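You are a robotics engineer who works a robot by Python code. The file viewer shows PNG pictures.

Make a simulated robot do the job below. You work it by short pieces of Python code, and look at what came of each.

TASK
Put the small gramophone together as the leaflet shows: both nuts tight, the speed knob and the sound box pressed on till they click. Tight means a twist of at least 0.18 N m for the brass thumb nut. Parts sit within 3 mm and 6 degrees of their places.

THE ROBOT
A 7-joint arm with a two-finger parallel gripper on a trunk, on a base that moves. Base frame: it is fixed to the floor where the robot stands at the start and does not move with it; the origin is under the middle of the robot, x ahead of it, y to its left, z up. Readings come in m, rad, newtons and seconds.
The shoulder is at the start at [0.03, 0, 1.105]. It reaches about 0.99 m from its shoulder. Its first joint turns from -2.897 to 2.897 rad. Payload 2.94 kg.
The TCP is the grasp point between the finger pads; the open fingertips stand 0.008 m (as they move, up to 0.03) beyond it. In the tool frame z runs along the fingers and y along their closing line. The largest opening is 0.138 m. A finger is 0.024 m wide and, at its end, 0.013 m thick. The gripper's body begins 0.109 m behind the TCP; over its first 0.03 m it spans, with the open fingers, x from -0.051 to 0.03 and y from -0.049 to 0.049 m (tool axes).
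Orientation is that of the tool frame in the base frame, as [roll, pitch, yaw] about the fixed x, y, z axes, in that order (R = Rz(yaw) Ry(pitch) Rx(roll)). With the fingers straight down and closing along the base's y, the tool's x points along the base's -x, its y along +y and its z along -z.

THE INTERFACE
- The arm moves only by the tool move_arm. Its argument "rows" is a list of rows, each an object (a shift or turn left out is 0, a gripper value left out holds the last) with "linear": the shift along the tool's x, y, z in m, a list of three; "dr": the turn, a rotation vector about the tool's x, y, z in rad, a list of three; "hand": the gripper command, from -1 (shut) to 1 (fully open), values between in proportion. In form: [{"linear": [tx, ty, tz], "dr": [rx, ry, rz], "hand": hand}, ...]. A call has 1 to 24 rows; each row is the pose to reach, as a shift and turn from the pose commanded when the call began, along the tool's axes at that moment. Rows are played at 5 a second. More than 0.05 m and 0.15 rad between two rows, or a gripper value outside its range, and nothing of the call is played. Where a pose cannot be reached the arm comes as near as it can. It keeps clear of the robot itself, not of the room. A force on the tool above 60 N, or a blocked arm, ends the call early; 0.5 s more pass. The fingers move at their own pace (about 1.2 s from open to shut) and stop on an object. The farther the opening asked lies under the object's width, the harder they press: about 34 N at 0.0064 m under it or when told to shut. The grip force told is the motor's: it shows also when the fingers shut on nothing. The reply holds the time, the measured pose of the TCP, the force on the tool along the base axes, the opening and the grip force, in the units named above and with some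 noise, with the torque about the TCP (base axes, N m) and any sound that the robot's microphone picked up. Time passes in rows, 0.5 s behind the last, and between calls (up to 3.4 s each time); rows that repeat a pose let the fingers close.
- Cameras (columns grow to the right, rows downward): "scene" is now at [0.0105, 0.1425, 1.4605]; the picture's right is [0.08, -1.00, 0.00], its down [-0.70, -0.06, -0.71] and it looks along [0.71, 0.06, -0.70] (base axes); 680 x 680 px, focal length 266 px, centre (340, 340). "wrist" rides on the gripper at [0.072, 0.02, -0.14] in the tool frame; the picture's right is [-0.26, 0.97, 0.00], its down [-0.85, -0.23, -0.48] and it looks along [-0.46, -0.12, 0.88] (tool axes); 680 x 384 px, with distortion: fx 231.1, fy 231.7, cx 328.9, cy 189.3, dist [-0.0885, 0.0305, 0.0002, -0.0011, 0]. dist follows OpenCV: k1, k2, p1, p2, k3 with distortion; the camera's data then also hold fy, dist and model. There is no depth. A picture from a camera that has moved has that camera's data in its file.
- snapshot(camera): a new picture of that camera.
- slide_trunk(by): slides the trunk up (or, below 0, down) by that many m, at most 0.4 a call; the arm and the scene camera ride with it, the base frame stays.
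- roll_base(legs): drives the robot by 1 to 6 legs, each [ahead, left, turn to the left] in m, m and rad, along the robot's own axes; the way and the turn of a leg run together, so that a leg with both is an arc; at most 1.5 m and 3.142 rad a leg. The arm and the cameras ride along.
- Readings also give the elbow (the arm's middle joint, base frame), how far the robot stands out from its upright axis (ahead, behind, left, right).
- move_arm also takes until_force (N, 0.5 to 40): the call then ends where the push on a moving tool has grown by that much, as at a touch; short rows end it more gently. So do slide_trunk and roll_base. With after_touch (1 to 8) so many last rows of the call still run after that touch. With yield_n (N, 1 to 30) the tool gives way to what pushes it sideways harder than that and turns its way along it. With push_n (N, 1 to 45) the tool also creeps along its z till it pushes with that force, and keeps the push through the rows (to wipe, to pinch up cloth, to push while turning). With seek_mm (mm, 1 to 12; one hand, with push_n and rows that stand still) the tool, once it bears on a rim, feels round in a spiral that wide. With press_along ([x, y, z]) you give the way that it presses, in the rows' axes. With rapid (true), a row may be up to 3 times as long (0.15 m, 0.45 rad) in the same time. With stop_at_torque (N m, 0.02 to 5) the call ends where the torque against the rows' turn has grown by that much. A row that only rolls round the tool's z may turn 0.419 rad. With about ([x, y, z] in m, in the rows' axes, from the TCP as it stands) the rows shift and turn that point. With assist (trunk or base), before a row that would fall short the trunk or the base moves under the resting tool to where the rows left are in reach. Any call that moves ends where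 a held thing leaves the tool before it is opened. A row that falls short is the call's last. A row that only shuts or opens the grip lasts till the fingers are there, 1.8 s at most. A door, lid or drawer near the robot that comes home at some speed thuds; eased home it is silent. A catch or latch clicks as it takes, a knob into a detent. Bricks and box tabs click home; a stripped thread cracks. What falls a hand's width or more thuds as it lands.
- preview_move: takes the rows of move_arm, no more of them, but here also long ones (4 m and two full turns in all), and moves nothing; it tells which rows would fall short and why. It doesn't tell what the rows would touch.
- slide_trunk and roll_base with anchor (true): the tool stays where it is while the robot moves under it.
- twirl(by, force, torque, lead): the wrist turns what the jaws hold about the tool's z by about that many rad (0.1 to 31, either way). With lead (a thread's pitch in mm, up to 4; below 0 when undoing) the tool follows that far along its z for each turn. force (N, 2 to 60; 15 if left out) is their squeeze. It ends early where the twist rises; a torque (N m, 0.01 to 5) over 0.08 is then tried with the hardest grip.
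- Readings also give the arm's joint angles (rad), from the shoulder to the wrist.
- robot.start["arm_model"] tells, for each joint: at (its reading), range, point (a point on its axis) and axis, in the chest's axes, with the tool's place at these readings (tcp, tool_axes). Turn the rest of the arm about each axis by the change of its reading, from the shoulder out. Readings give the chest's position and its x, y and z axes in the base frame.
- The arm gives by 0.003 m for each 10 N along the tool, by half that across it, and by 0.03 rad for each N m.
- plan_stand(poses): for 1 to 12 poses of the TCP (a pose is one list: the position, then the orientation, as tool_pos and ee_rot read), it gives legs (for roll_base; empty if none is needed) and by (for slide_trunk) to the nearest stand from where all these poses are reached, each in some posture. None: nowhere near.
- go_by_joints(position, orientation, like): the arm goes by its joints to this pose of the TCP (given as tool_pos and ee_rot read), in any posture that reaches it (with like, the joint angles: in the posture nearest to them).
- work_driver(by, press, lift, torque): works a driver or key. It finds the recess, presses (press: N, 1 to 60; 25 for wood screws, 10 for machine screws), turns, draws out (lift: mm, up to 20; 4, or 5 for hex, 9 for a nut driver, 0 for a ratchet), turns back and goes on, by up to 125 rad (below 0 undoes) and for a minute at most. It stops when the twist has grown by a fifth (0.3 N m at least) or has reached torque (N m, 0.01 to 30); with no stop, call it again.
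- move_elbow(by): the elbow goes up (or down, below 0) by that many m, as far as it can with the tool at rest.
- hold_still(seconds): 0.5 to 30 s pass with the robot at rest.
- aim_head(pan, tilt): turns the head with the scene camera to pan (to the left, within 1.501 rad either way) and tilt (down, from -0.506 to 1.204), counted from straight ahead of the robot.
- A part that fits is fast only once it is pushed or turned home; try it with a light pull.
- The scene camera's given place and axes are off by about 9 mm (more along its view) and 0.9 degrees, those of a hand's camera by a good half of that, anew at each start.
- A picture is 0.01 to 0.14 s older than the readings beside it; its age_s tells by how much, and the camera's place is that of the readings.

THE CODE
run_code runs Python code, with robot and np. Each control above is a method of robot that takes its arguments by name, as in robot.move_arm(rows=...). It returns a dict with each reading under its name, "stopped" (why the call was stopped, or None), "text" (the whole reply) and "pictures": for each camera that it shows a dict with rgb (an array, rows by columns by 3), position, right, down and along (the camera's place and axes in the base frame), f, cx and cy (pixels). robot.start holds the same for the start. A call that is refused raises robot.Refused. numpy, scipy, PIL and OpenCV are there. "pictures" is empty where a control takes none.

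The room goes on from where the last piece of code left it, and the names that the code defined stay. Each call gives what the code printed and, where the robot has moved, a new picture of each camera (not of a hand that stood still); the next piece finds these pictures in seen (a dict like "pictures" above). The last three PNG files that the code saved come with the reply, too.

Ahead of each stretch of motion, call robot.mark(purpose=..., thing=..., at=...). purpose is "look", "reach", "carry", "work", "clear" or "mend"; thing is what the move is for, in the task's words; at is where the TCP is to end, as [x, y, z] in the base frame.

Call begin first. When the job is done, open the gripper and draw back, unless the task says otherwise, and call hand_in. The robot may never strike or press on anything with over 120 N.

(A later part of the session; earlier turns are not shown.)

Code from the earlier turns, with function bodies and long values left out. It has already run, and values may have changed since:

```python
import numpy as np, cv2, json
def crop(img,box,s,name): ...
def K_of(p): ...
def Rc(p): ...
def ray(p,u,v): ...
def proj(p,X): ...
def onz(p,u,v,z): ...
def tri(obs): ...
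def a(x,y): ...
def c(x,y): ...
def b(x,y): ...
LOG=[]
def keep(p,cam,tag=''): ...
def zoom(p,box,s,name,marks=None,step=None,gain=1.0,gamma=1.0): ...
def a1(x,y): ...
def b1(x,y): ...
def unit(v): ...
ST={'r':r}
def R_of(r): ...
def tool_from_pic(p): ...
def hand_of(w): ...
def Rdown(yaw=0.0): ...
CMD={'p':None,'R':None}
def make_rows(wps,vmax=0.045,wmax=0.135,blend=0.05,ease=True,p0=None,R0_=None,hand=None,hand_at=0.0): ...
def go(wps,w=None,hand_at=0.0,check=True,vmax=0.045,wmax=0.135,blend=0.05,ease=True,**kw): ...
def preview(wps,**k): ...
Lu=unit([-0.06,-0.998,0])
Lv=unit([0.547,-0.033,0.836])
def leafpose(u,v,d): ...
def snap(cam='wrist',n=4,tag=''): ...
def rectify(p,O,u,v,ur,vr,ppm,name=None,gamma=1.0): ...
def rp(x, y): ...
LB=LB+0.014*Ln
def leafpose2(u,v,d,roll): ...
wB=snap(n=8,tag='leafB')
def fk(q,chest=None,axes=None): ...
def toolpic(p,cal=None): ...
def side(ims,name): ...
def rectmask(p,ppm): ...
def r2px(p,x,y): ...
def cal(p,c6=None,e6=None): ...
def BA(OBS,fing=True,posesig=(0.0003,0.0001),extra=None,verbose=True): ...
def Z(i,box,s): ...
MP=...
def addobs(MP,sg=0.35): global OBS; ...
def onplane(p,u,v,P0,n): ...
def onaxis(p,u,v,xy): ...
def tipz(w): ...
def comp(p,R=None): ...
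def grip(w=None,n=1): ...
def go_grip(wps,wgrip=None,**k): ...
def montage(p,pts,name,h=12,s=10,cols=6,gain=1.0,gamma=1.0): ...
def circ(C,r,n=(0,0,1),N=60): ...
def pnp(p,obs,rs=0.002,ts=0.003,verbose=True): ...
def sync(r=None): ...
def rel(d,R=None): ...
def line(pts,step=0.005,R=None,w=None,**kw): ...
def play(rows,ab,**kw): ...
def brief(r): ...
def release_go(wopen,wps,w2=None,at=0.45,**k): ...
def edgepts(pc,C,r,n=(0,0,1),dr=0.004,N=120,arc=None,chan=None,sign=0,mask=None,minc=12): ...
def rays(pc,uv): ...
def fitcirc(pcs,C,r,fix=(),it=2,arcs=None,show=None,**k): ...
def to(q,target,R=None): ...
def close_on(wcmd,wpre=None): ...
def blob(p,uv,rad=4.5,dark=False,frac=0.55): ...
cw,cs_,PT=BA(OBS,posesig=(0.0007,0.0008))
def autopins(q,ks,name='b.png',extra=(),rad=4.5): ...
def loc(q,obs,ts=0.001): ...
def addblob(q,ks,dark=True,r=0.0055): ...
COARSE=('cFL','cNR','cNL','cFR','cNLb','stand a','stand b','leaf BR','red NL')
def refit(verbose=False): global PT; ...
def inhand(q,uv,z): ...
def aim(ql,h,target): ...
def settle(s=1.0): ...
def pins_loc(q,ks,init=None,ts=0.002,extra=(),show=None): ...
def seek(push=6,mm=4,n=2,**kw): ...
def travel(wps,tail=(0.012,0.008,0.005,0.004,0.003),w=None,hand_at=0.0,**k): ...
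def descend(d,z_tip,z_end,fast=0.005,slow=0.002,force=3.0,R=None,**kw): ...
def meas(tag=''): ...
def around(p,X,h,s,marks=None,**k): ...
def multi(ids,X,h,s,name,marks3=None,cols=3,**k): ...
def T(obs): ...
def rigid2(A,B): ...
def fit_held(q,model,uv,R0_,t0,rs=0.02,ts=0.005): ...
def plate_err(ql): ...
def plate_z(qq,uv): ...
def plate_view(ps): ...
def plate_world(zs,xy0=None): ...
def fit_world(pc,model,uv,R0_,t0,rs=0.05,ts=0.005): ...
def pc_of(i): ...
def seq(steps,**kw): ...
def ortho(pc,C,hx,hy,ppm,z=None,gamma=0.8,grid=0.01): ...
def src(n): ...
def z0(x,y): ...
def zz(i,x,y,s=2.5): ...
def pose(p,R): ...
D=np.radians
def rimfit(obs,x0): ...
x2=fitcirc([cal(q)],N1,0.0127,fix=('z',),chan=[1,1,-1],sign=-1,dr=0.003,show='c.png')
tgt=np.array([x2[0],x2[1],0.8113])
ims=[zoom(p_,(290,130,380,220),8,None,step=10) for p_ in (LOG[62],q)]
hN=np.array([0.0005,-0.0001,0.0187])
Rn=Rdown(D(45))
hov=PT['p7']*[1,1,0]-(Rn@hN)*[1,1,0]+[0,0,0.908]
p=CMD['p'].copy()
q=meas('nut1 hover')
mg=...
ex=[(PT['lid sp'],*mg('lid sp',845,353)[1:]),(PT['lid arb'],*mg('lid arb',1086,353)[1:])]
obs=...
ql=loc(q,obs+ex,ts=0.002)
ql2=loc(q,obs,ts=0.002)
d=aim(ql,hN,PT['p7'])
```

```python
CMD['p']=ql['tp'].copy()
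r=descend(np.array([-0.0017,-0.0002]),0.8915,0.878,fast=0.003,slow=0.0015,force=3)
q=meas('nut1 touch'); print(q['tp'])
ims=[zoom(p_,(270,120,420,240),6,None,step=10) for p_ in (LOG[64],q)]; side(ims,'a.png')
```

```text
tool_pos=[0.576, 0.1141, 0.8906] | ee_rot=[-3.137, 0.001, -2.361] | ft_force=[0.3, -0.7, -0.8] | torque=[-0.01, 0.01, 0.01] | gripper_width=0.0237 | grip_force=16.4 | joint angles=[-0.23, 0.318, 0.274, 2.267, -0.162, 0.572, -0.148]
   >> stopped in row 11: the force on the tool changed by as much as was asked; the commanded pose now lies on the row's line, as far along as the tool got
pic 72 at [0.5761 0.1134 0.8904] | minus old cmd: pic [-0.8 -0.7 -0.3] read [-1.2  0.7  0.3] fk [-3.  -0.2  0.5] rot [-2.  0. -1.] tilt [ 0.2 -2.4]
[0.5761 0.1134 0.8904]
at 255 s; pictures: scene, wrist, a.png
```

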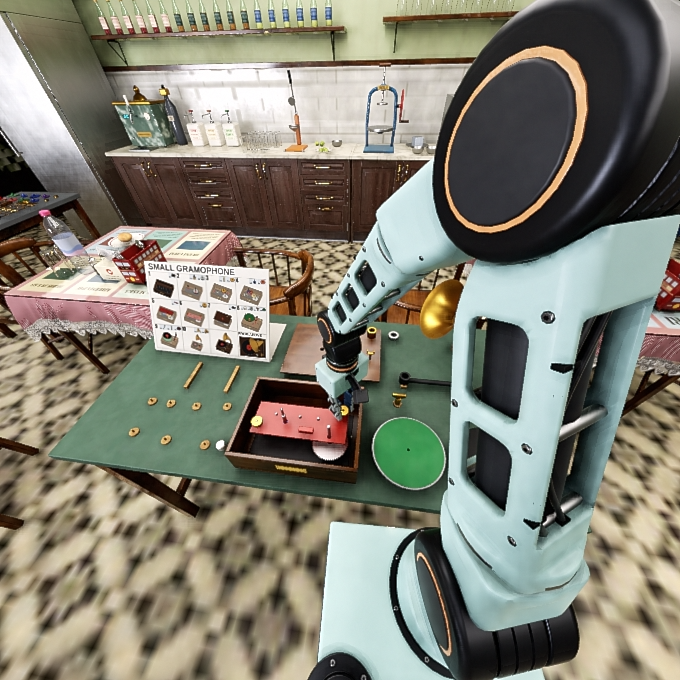

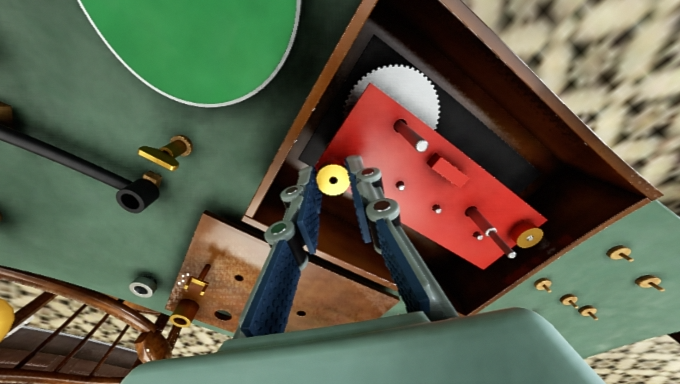

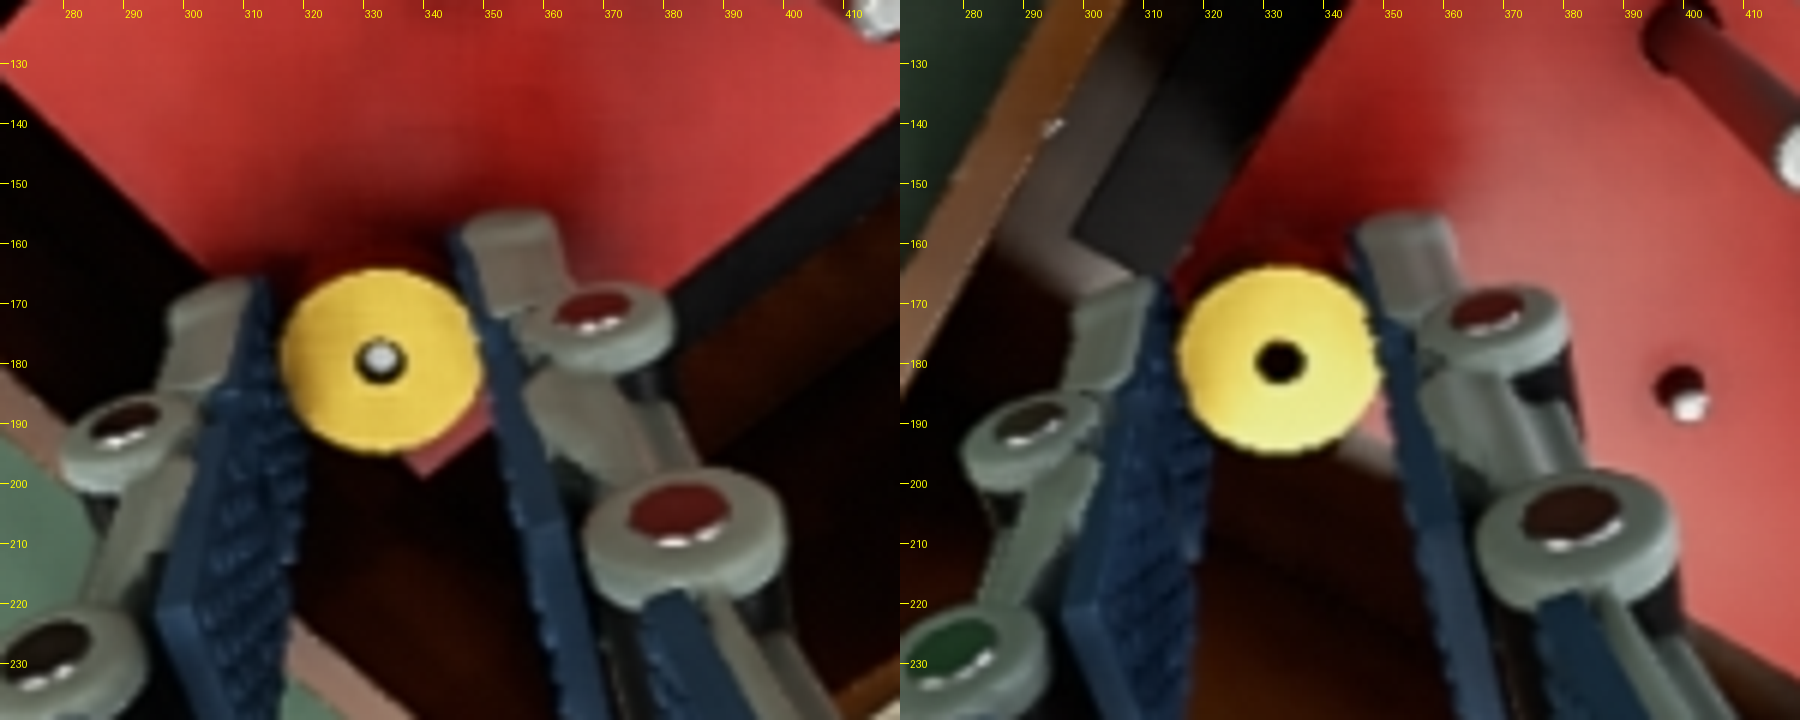

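```python
ql=pins_loc(q,['p2','p4','p5'],show='a.png',extra=[(PT['lid sp'],*blob(q,proj(cal(q),PT['lid sp'])[0],rad=6,dark=True)),(PT['lid arb'],*blob(q,proj(cal(q),PT['lid arb'])[0],rad=6,dark=True))])
d=aim(ql,hN,PT['p7'])
print(inhand(ql,blob(q,(332.6,179.6),rad=6,dark=True),q['tp'][2]-0.0187))
print(ST['r']['text'])
```

```text
pnp tool [0.576  0.1129 0.89  ] tilt [ 0.5 -2.3] vs reported [-0.07 -0.48 -0.45] rms px 0.22
part at [0.5757 0.1124 0.8713] shift mm [1.18 0.47]
[-0.0001  0.0003  0.0183]
t: 254.8
tool_pos: [0.576, 0.1141, 0.8906]
ee_rot: [-3.137, 0.001, -2.361]
ft_force: [0.3, -0.7, -0.8]
torque: [-0.01, 0.01, 0.01]
gripper_width: 0.0237
grip_force: 16.4
joint angles: [-0.23, 0.318, 0.274, 2.267, -0.162, 0.572, -0.148]
elbow: [0.3951, -0.0141, 1.436]
joints allow a turn about the tool's z of: [4.363, -3.665]
trunk travel left (down, up): [-0.326, 0.128]
robot x, y, heading: [0.2291, -0.0528, 0.007]
stands out: [0.403, 0.283, 0.283, 0.283]
chest position: [0.2262, -0.0524, 1.1064]
chest axes: [[1.0, 0.0052, -0.0001], [-0.0052, 1.0, 0.0], [0.0001, 0.0, 1.0]]
head pan, tilt: [0.082, 0.777]
stopped in row 11: the force on the tool changed by as much as was asked; the commanded pose now lies on the row's line, as far along as the tool got
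at 255 s; pictures: a.png
```

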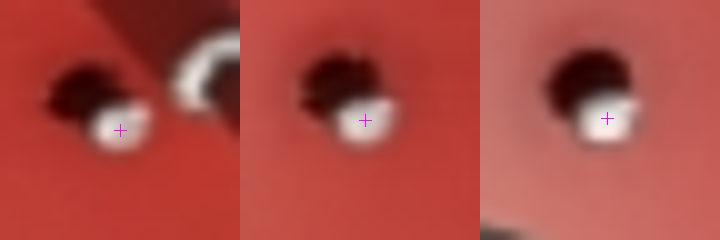

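```python
r=line([[0.0011,0.0004,-0.0008],[0.0011,0.0004,-0.012]],step=0.0015,until_force=3.5)
q=meas('nut1 touch 2'); print(q['tp'])
ims=[zoom(p_,(270,120,420,240),6,None,step=10) for p_ in (LOG[64],q)]; side(ims,'a.png')
ql=pins_loc(q,['p2','p4','p5']); d=aim(ql,hN,PT['p7'])
```

```text
tool_pos=[0.5768, 0.1141, 0.8789] | ee_rot=[-3.137, 0.001, -2.361] | ft_force=[-1.1, 0.6, -0.5] | torque=[-0.03, 0.01, -0.02] | gripper_width=0.0237 | grip_force=16.5 | joint angles=[-0.239, 0.347, 0.264, 2.267, -0.178, 0.545, -0.138]
   >> stopped in row 9: the force on the tool changed by as much as was asked; the commanded pose now lies on the row's line, as far along as the tool got
pic 73 at [0.5768 0.1135 0.8791] | minus old cmd: pic [ 0.4  0.2 -0.2] read [-0.3  0.8  0.2] fk [-1.7  0.1  1.8] rot [-1.4 -1.1 -2.4] tilt [ 1.4 -2.4]
[0.5768 0.1135 0.8791]
pnp tool [0.5769 0.112  0.8798] tilt [ 1.4 -2.4] vs reported [ 0.16 -1.54  0.76] rms px 0.07
part at [0.5767 0.1115 0.8611] shift mm [0.25 1.39]
at 257 s; pictures: scene, wrist, a.png
```

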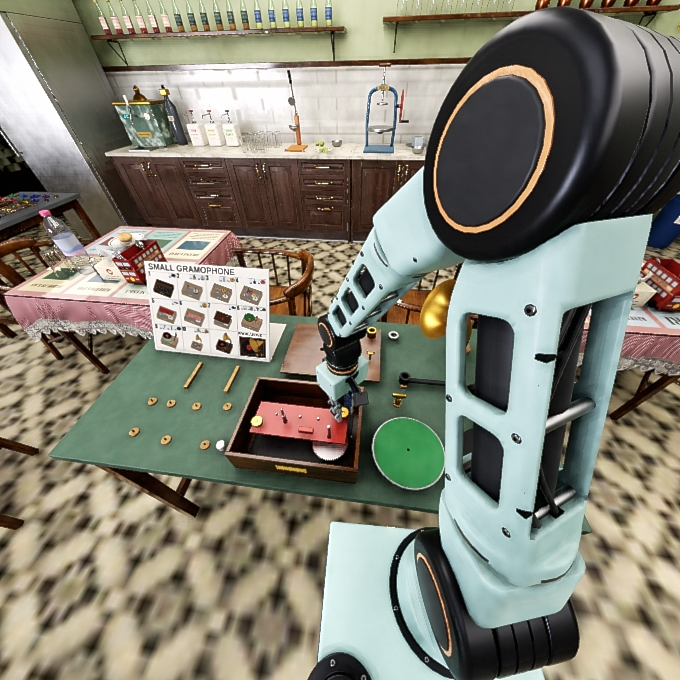

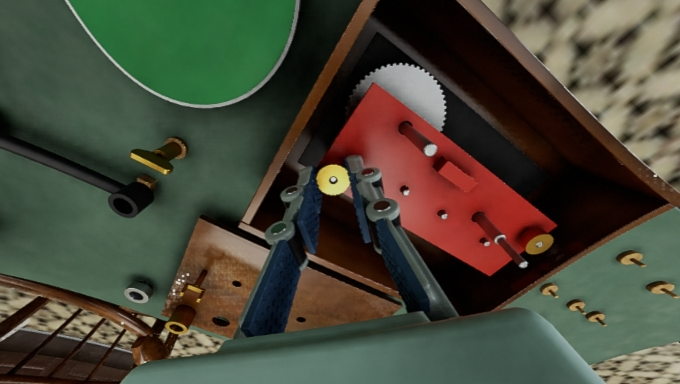

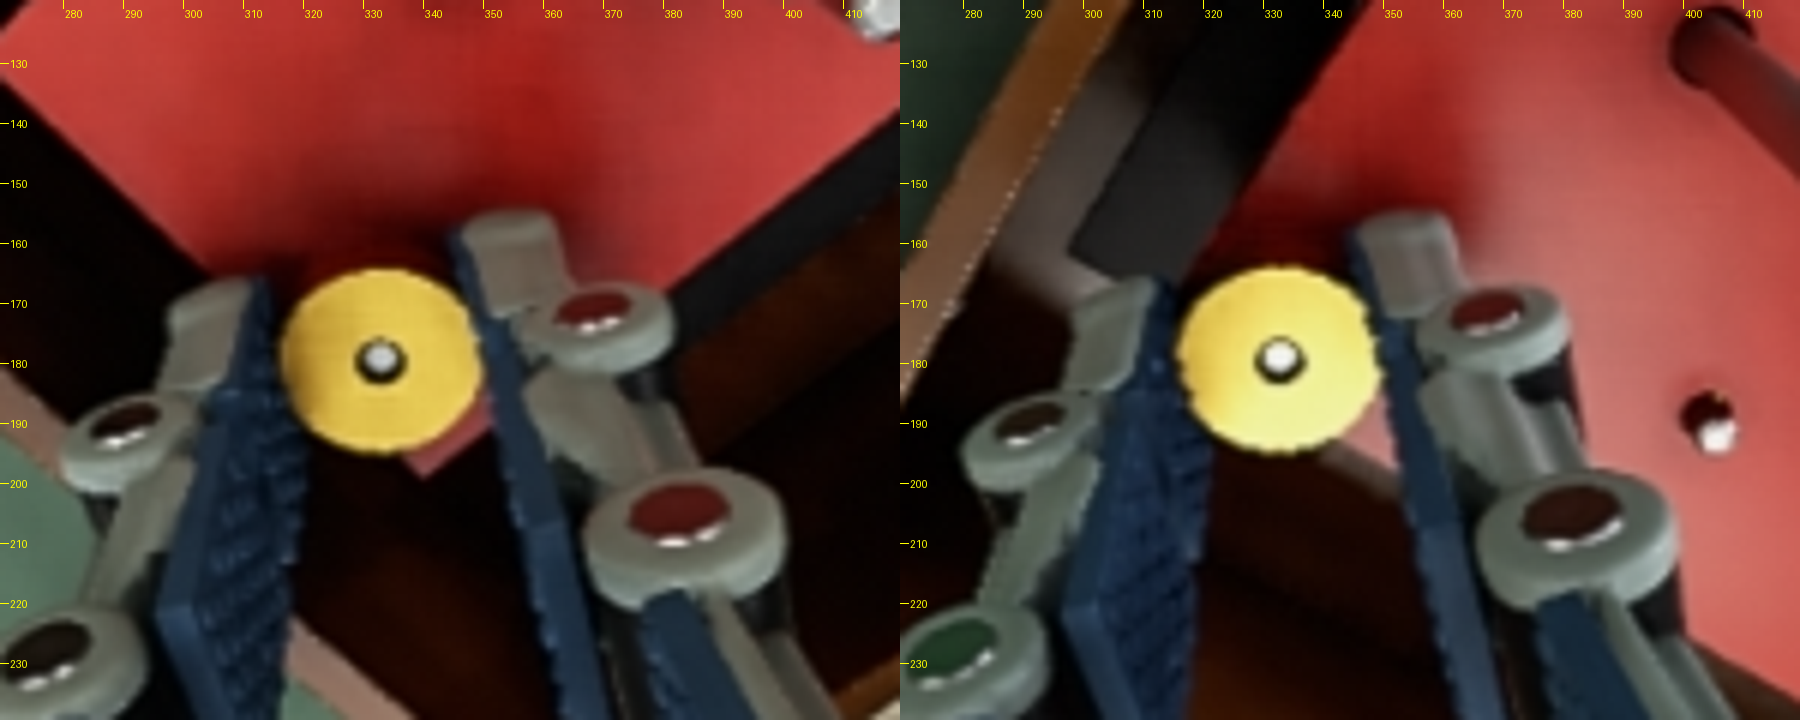

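```python
robot.mark(purpose='work',thing='second brass thumb nut',at=[0.577,0.113,0.877])
r=robot.twirl(by=26,force=15,torque=0.25,lead=0.8); ST['r']=r; print(r['text']); sync()
q=meas('nut1 twirled'); zoom(q,(0,0,680,384),2.5,'b.png',step=50,gamma=0.85)
ims=[zoom(p_,(270,120,420,240),6,None,step=10) for p_ in (LOG[65],q)]; side(ims,'a.png')
```

```text
t: 320.5
tool_pos: [0.576, 0.1132, 0.8754]
ee_rot: [-3.133, 0.006, 1.004]
ft_force: [0.3, -0.7, 0.2]
mean force: [-0.28, -0.23, 0.01]
torque: [0.0, 0.02, -0.02]
gripper_width: 0.0372
grip_force: 0.1
joint angles: [-1.047, 0.426, -0.654, 2.26, 0.471, 0.599, 2.18]
elbow: [0.3611, 0.0862, 1.4229]
trunk travel left (down, up): [-0.326, 0.128]
robot x, y, heading: [0.2291, -0.0528, 0.007]
stands out: [0.431, 0.283, 0.283, 0.283]
chest position: [0.2261, -0.0524, 1.1064]
chest axes: [[1.0, 0.0052, 0.0], [-0.0052, 1.0, 0.0], [0.0, 0.0, 1.0]]
head pan, tilt: [0.082, 0.777]
fingers rolled: 19.111
strokes: 8
stopped: the twist at the wrist rose to the torque asked for
pic 74 at [0.5766 0.1134 0.8761] | minus old cmd: pic [0.9 0.5 0.4] read [-0.9 -0.5 -0.4] fk [-1.5 -1.3  1.4] rot [0. 0. 0.] tilt [-10.1   1.6]
at 321 s; pictures: scene, wrist, b.png, a.png
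```

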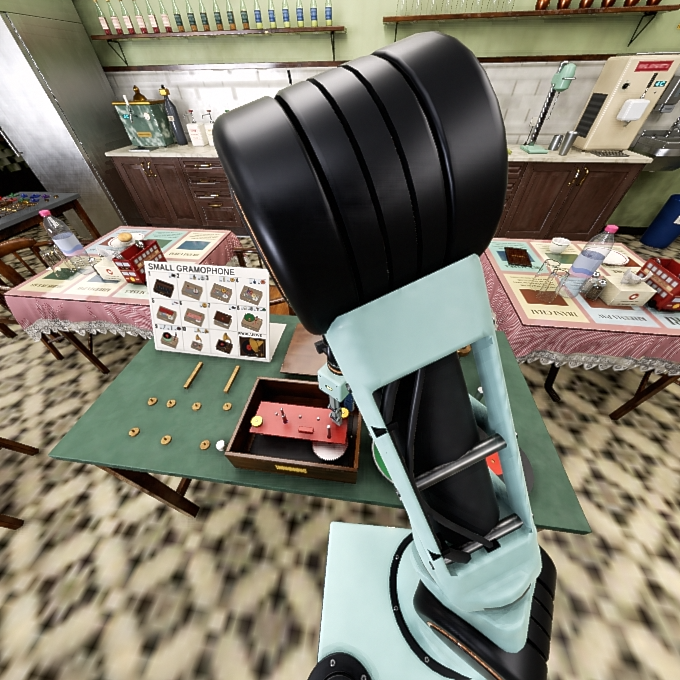

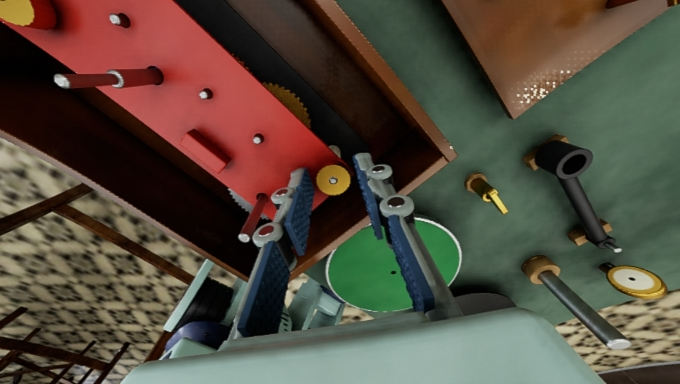

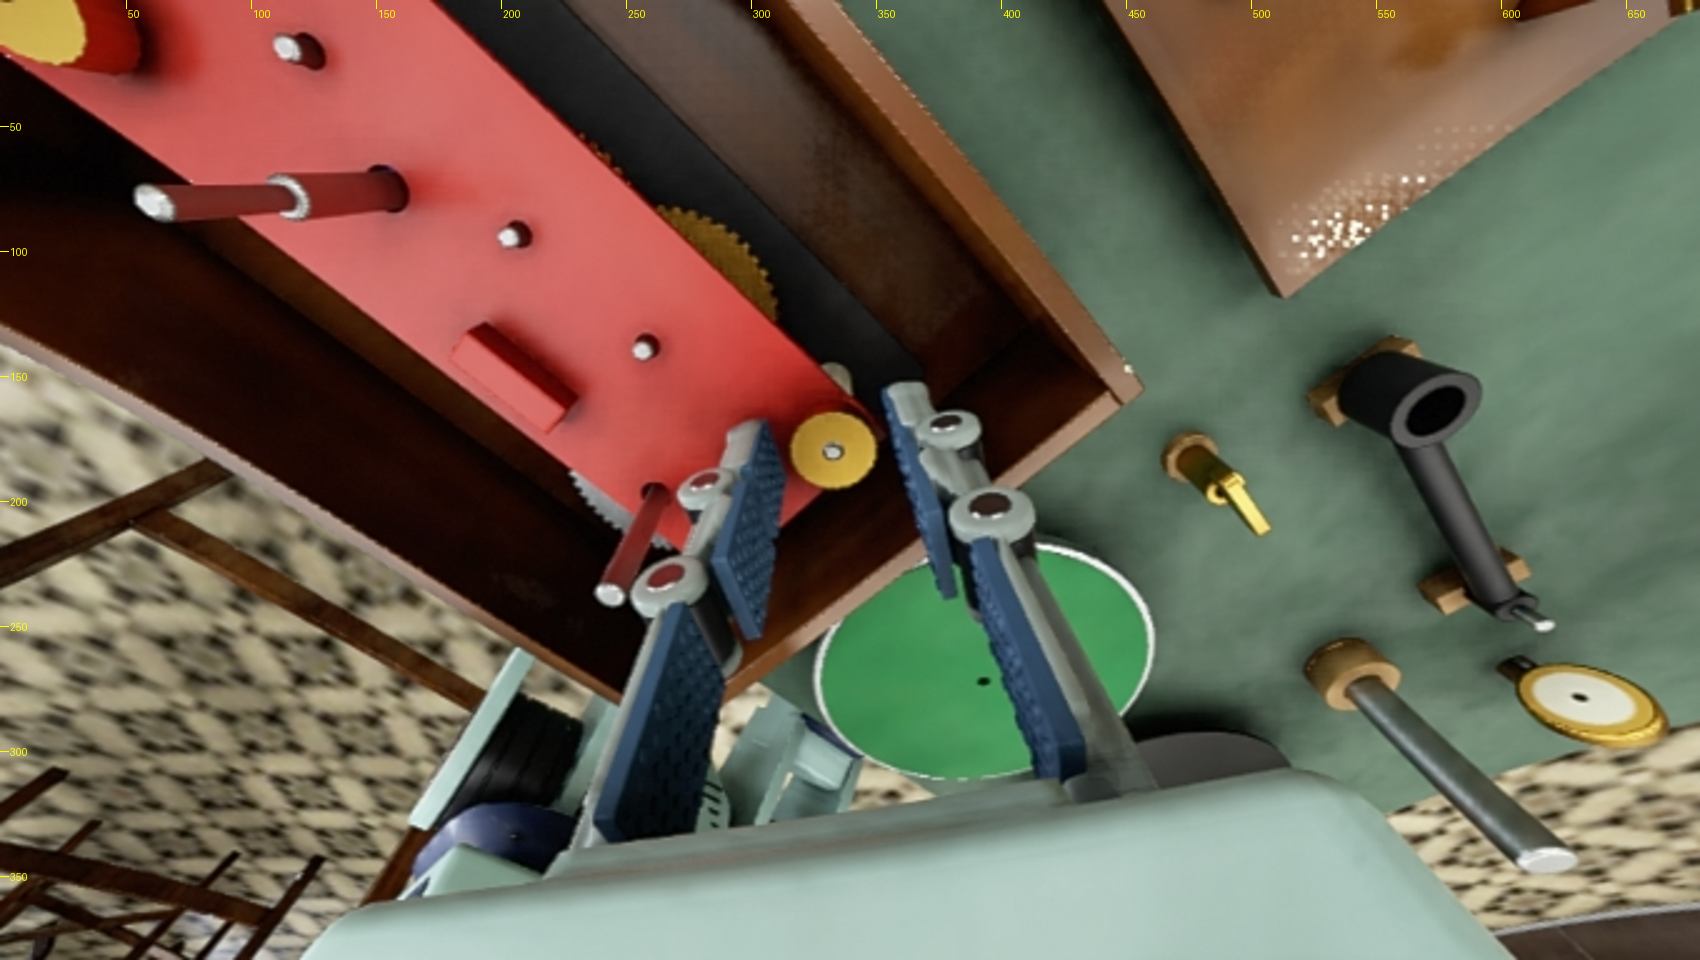

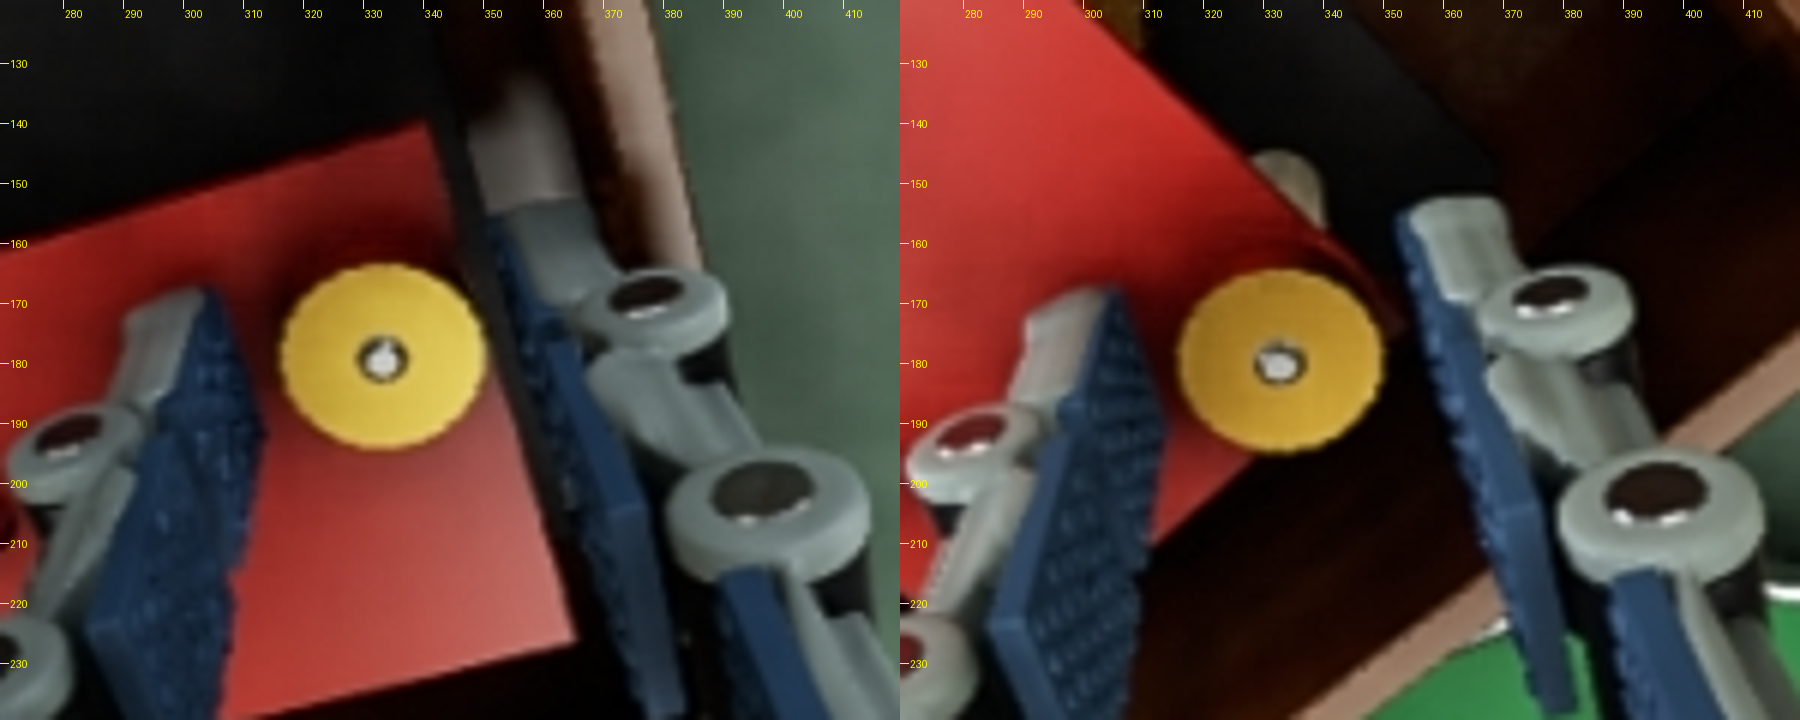

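```python
rectify(wB,LB,Lu,Lv,(0.20,0.41),(0.09,0.195),8000,'a.png')
zoom(LOG[8],(480,150,680,384),5,'b.png',step=20,gamma=0.7)
zoom(LOG[62],(0,200,340,384),5,'c.png',step=20,gamma=0.7)
```

```text
at 321 s; pictures: a.png, b.png, c.png
```

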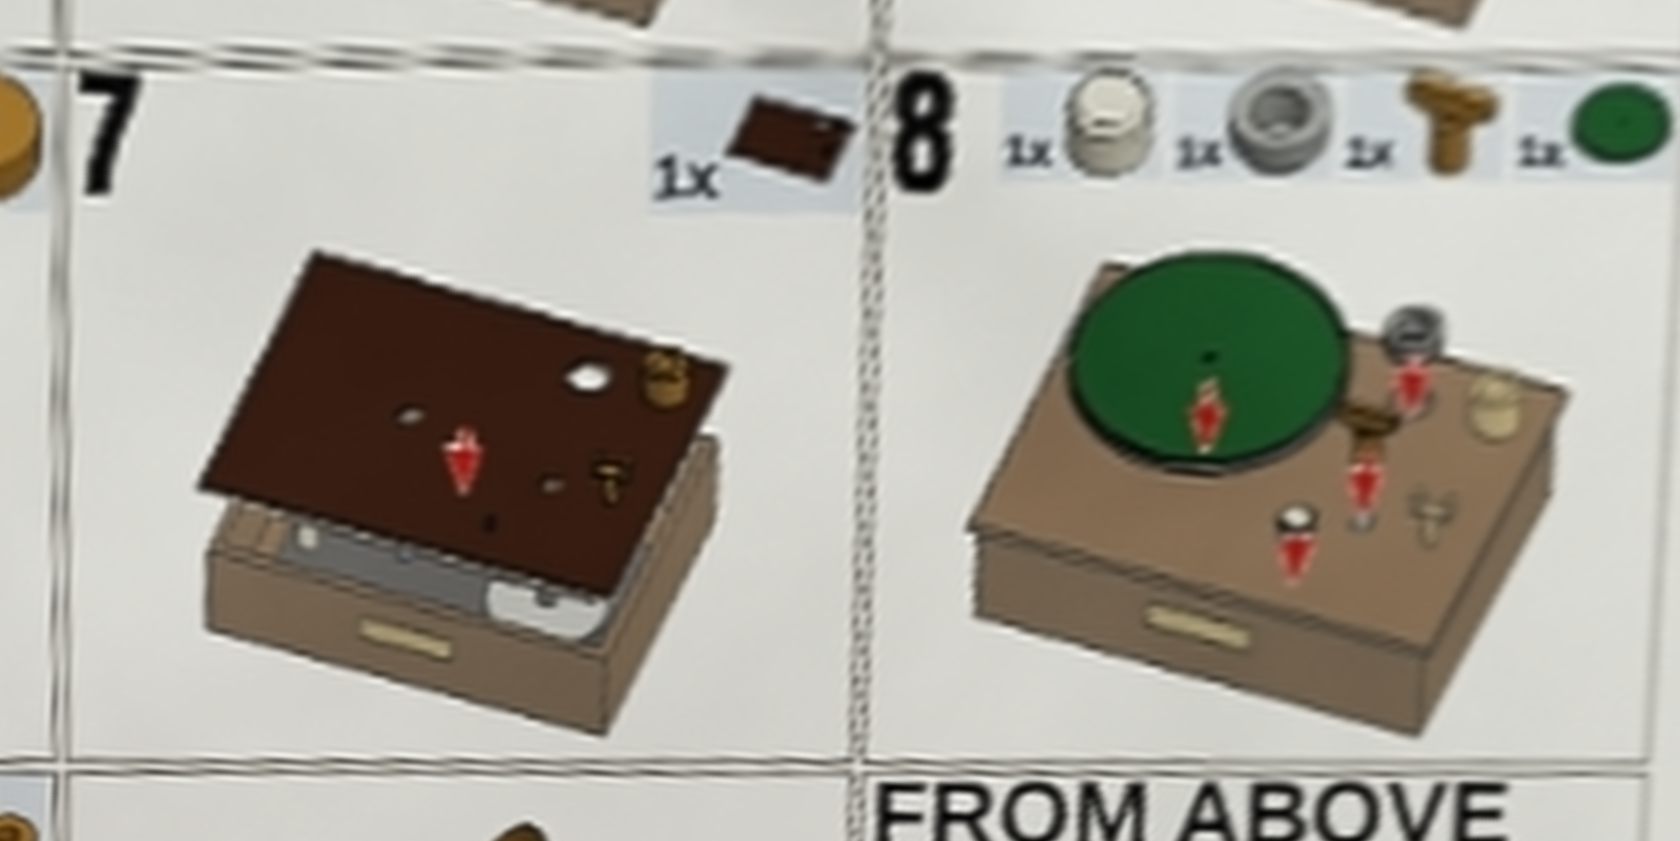

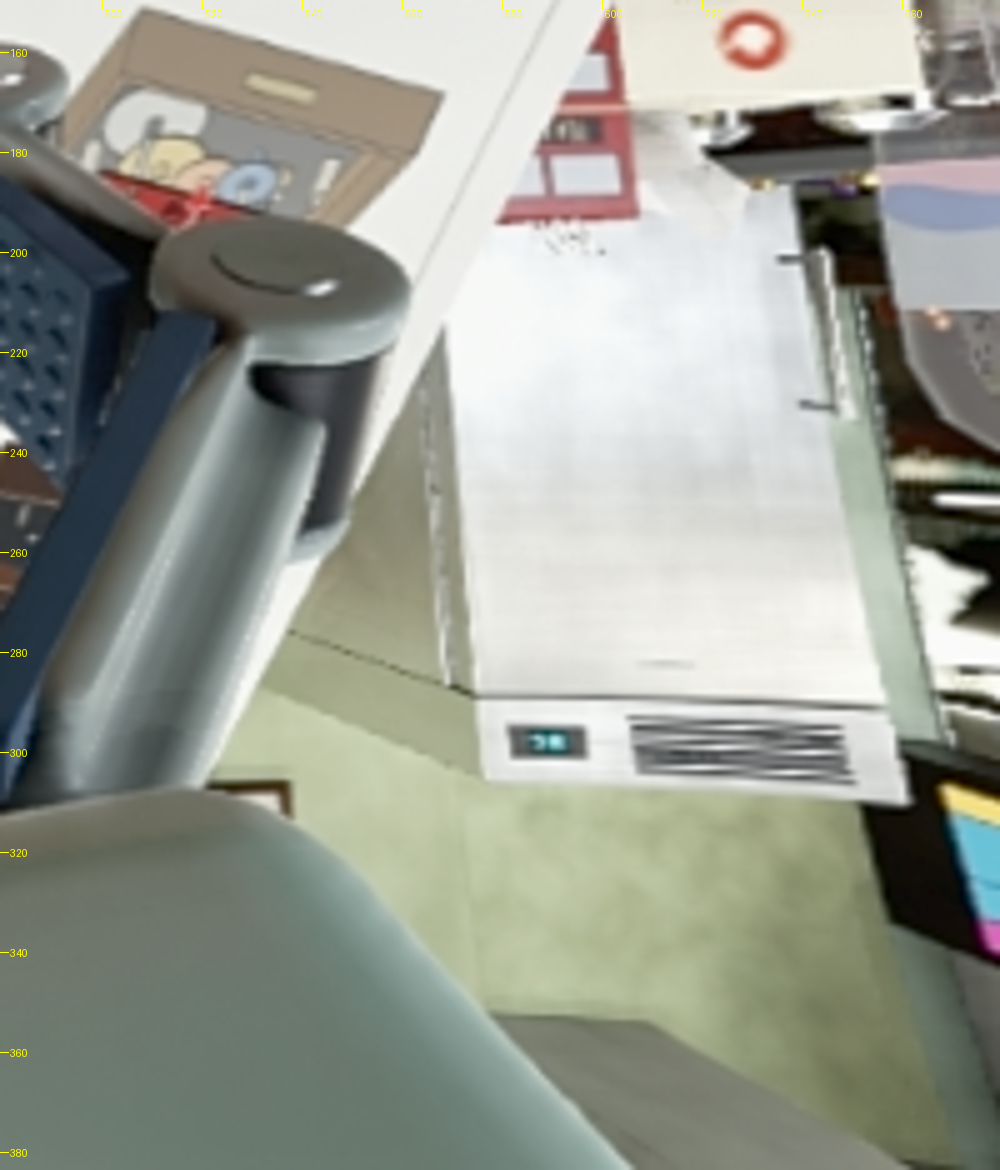

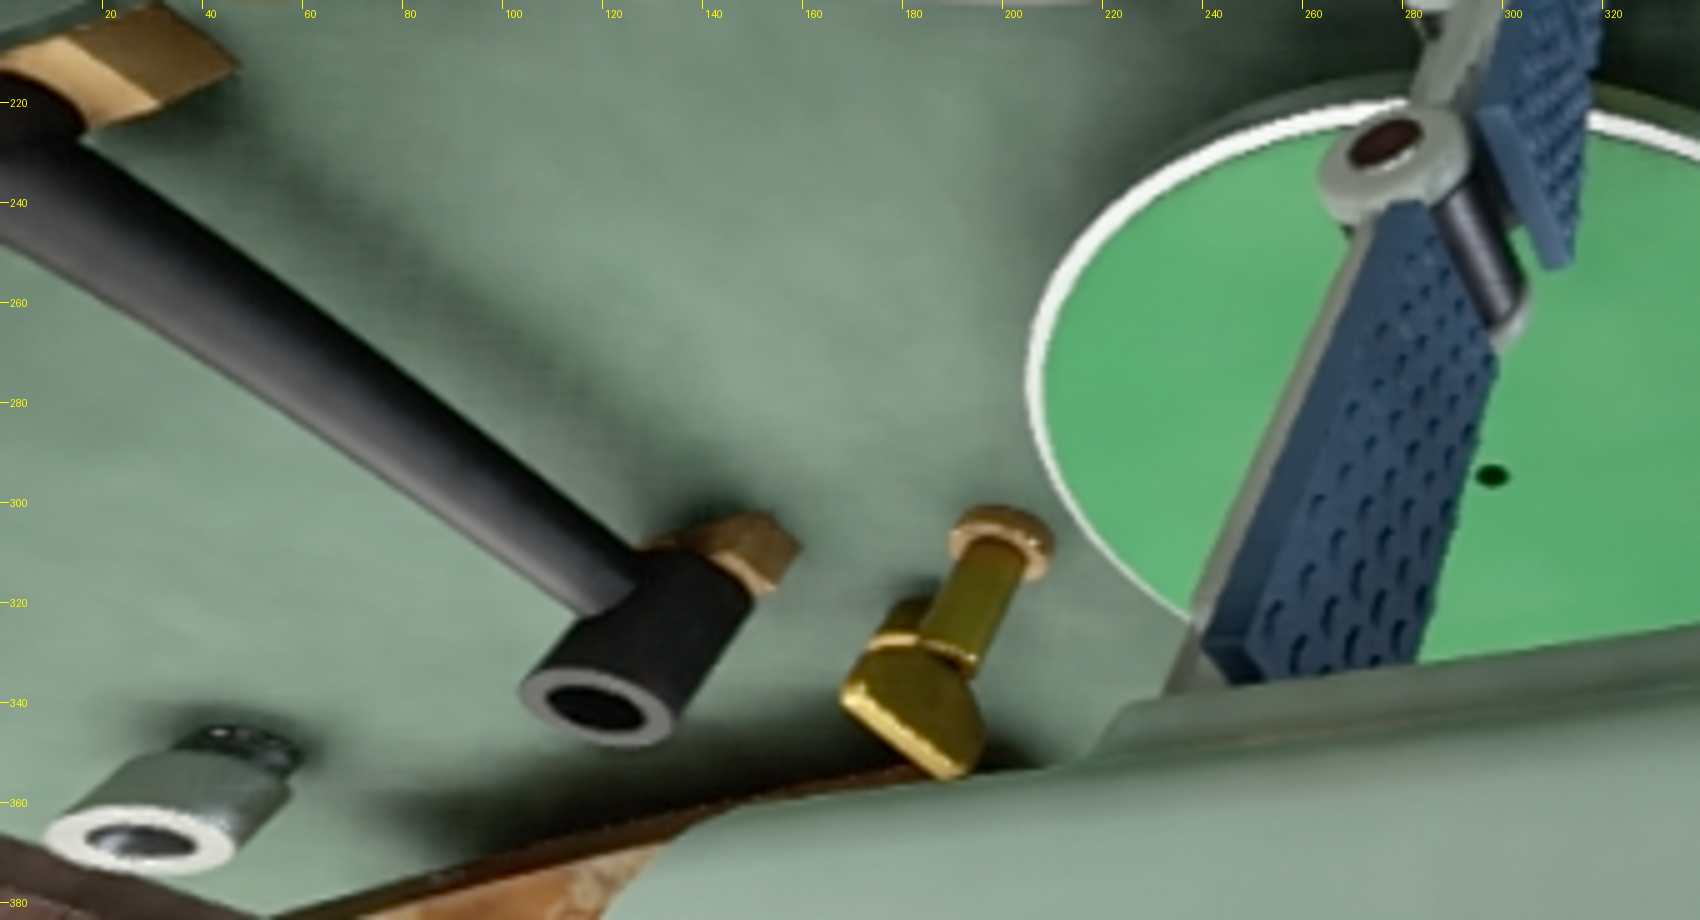

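```python
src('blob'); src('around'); print(COARSE); print({k:[o[0] for o in v] for k,v in MP.items() if not k.startswith('L')})
G={'lid sp':PT['lid sp'],'lid arb':PT['lid arb'],'cuph':[0.9075,0.0969,0.807],'kpin':[0.7485,0.1173,0.8206],'sock':[0.915,0.04,0.835],'lNR':[0.7178,0.0153,0.807],'lNL':[0.728,0.315,0.807],'lFR':[0.937,0.008,0.807],'lFL':[0.947,0.308,0.807],
'ptop':[0.6514,-0.2349,0.8884],'apin':[0.7269,-0.2167,0.8209],'cup':[0.937,-0.0395,0.7964],'ring':[0.7377,-0.0605,0.8173],'sbc':[0.7227,-0.2933,0.8176],'tt':PT['tt'],'rec':PT['rec']}
m68=montage(LOG[68],G,'a.png',h=15,s=10,gamma=0.8)
m71=montage(LOG[71],G,'b.png',h=15,s=10,gamma=0.8)
m36=montage(LOG[36],G,'c.png',h=15,s=10,gamma=0.8)
```

```text
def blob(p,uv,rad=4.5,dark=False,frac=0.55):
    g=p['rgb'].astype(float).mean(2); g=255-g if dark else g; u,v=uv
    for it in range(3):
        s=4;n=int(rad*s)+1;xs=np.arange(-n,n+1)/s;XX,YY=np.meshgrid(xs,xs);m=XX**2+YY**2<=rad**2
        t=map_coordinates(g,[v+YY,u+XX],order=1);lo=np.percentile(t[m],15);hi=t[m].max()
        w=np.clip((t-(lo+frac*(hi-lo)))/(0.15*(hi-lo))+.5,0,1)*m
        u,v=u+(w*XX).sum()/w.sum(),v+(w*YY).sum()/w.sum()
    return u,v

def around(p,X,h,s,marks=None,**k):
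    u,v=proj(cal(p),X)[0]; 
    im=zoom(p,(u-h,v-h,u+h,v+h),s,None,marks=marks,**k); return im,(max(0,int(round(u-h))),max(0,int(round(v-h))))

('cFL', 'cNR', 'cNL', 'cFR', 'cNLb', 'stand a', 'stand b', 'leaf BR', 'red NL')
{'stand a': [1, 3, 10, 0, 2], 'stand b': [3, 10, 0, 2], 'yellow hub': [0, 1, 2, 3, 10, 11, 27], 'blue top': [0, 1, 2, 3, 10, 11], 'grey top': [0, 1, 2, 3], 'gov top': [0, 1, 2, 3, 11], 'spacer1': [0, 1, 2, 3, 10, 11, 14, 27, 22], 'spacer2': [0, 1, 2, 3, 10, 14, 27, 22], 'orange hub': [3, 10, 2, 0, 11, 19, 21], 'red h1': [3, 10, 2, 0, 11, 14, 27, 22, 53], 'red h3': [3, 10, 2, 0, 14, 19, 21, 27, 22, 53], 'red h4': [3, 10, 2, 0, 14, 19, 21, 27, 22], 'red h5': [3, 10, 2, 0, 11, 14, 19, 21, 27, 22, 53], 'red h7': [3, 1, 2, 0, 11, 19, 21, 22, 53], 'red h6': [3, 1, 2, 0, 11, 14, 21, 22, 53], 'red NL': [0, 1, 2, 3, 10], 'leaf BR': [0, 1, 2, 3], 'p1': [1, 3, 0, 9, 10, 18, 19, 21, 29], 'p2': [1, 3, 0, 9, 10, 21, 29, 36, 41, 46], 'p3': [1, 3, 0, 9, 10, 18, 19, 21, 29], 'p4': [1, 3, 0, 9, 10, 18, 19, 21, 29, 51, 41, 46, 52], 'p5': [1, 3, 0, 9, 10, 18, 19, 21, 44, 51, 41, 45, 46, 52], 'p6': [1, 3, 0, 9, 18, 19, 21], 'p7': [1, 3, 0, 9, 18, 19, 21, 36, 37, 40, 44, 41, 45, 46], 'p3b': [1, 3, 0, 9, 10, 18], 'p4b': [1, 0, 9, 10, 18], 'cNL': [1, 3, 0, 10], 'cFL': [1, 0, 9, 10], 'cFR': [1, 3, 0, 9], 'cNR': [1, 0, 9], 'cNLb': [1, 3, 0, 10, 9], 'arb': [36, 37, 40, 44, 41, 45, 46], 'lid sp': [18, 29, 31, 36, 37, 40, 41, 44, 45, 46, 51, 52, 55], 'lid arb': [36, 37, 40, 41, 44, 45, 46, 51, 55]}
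at 321 s; pictures: a.png, b.png, c.png
```

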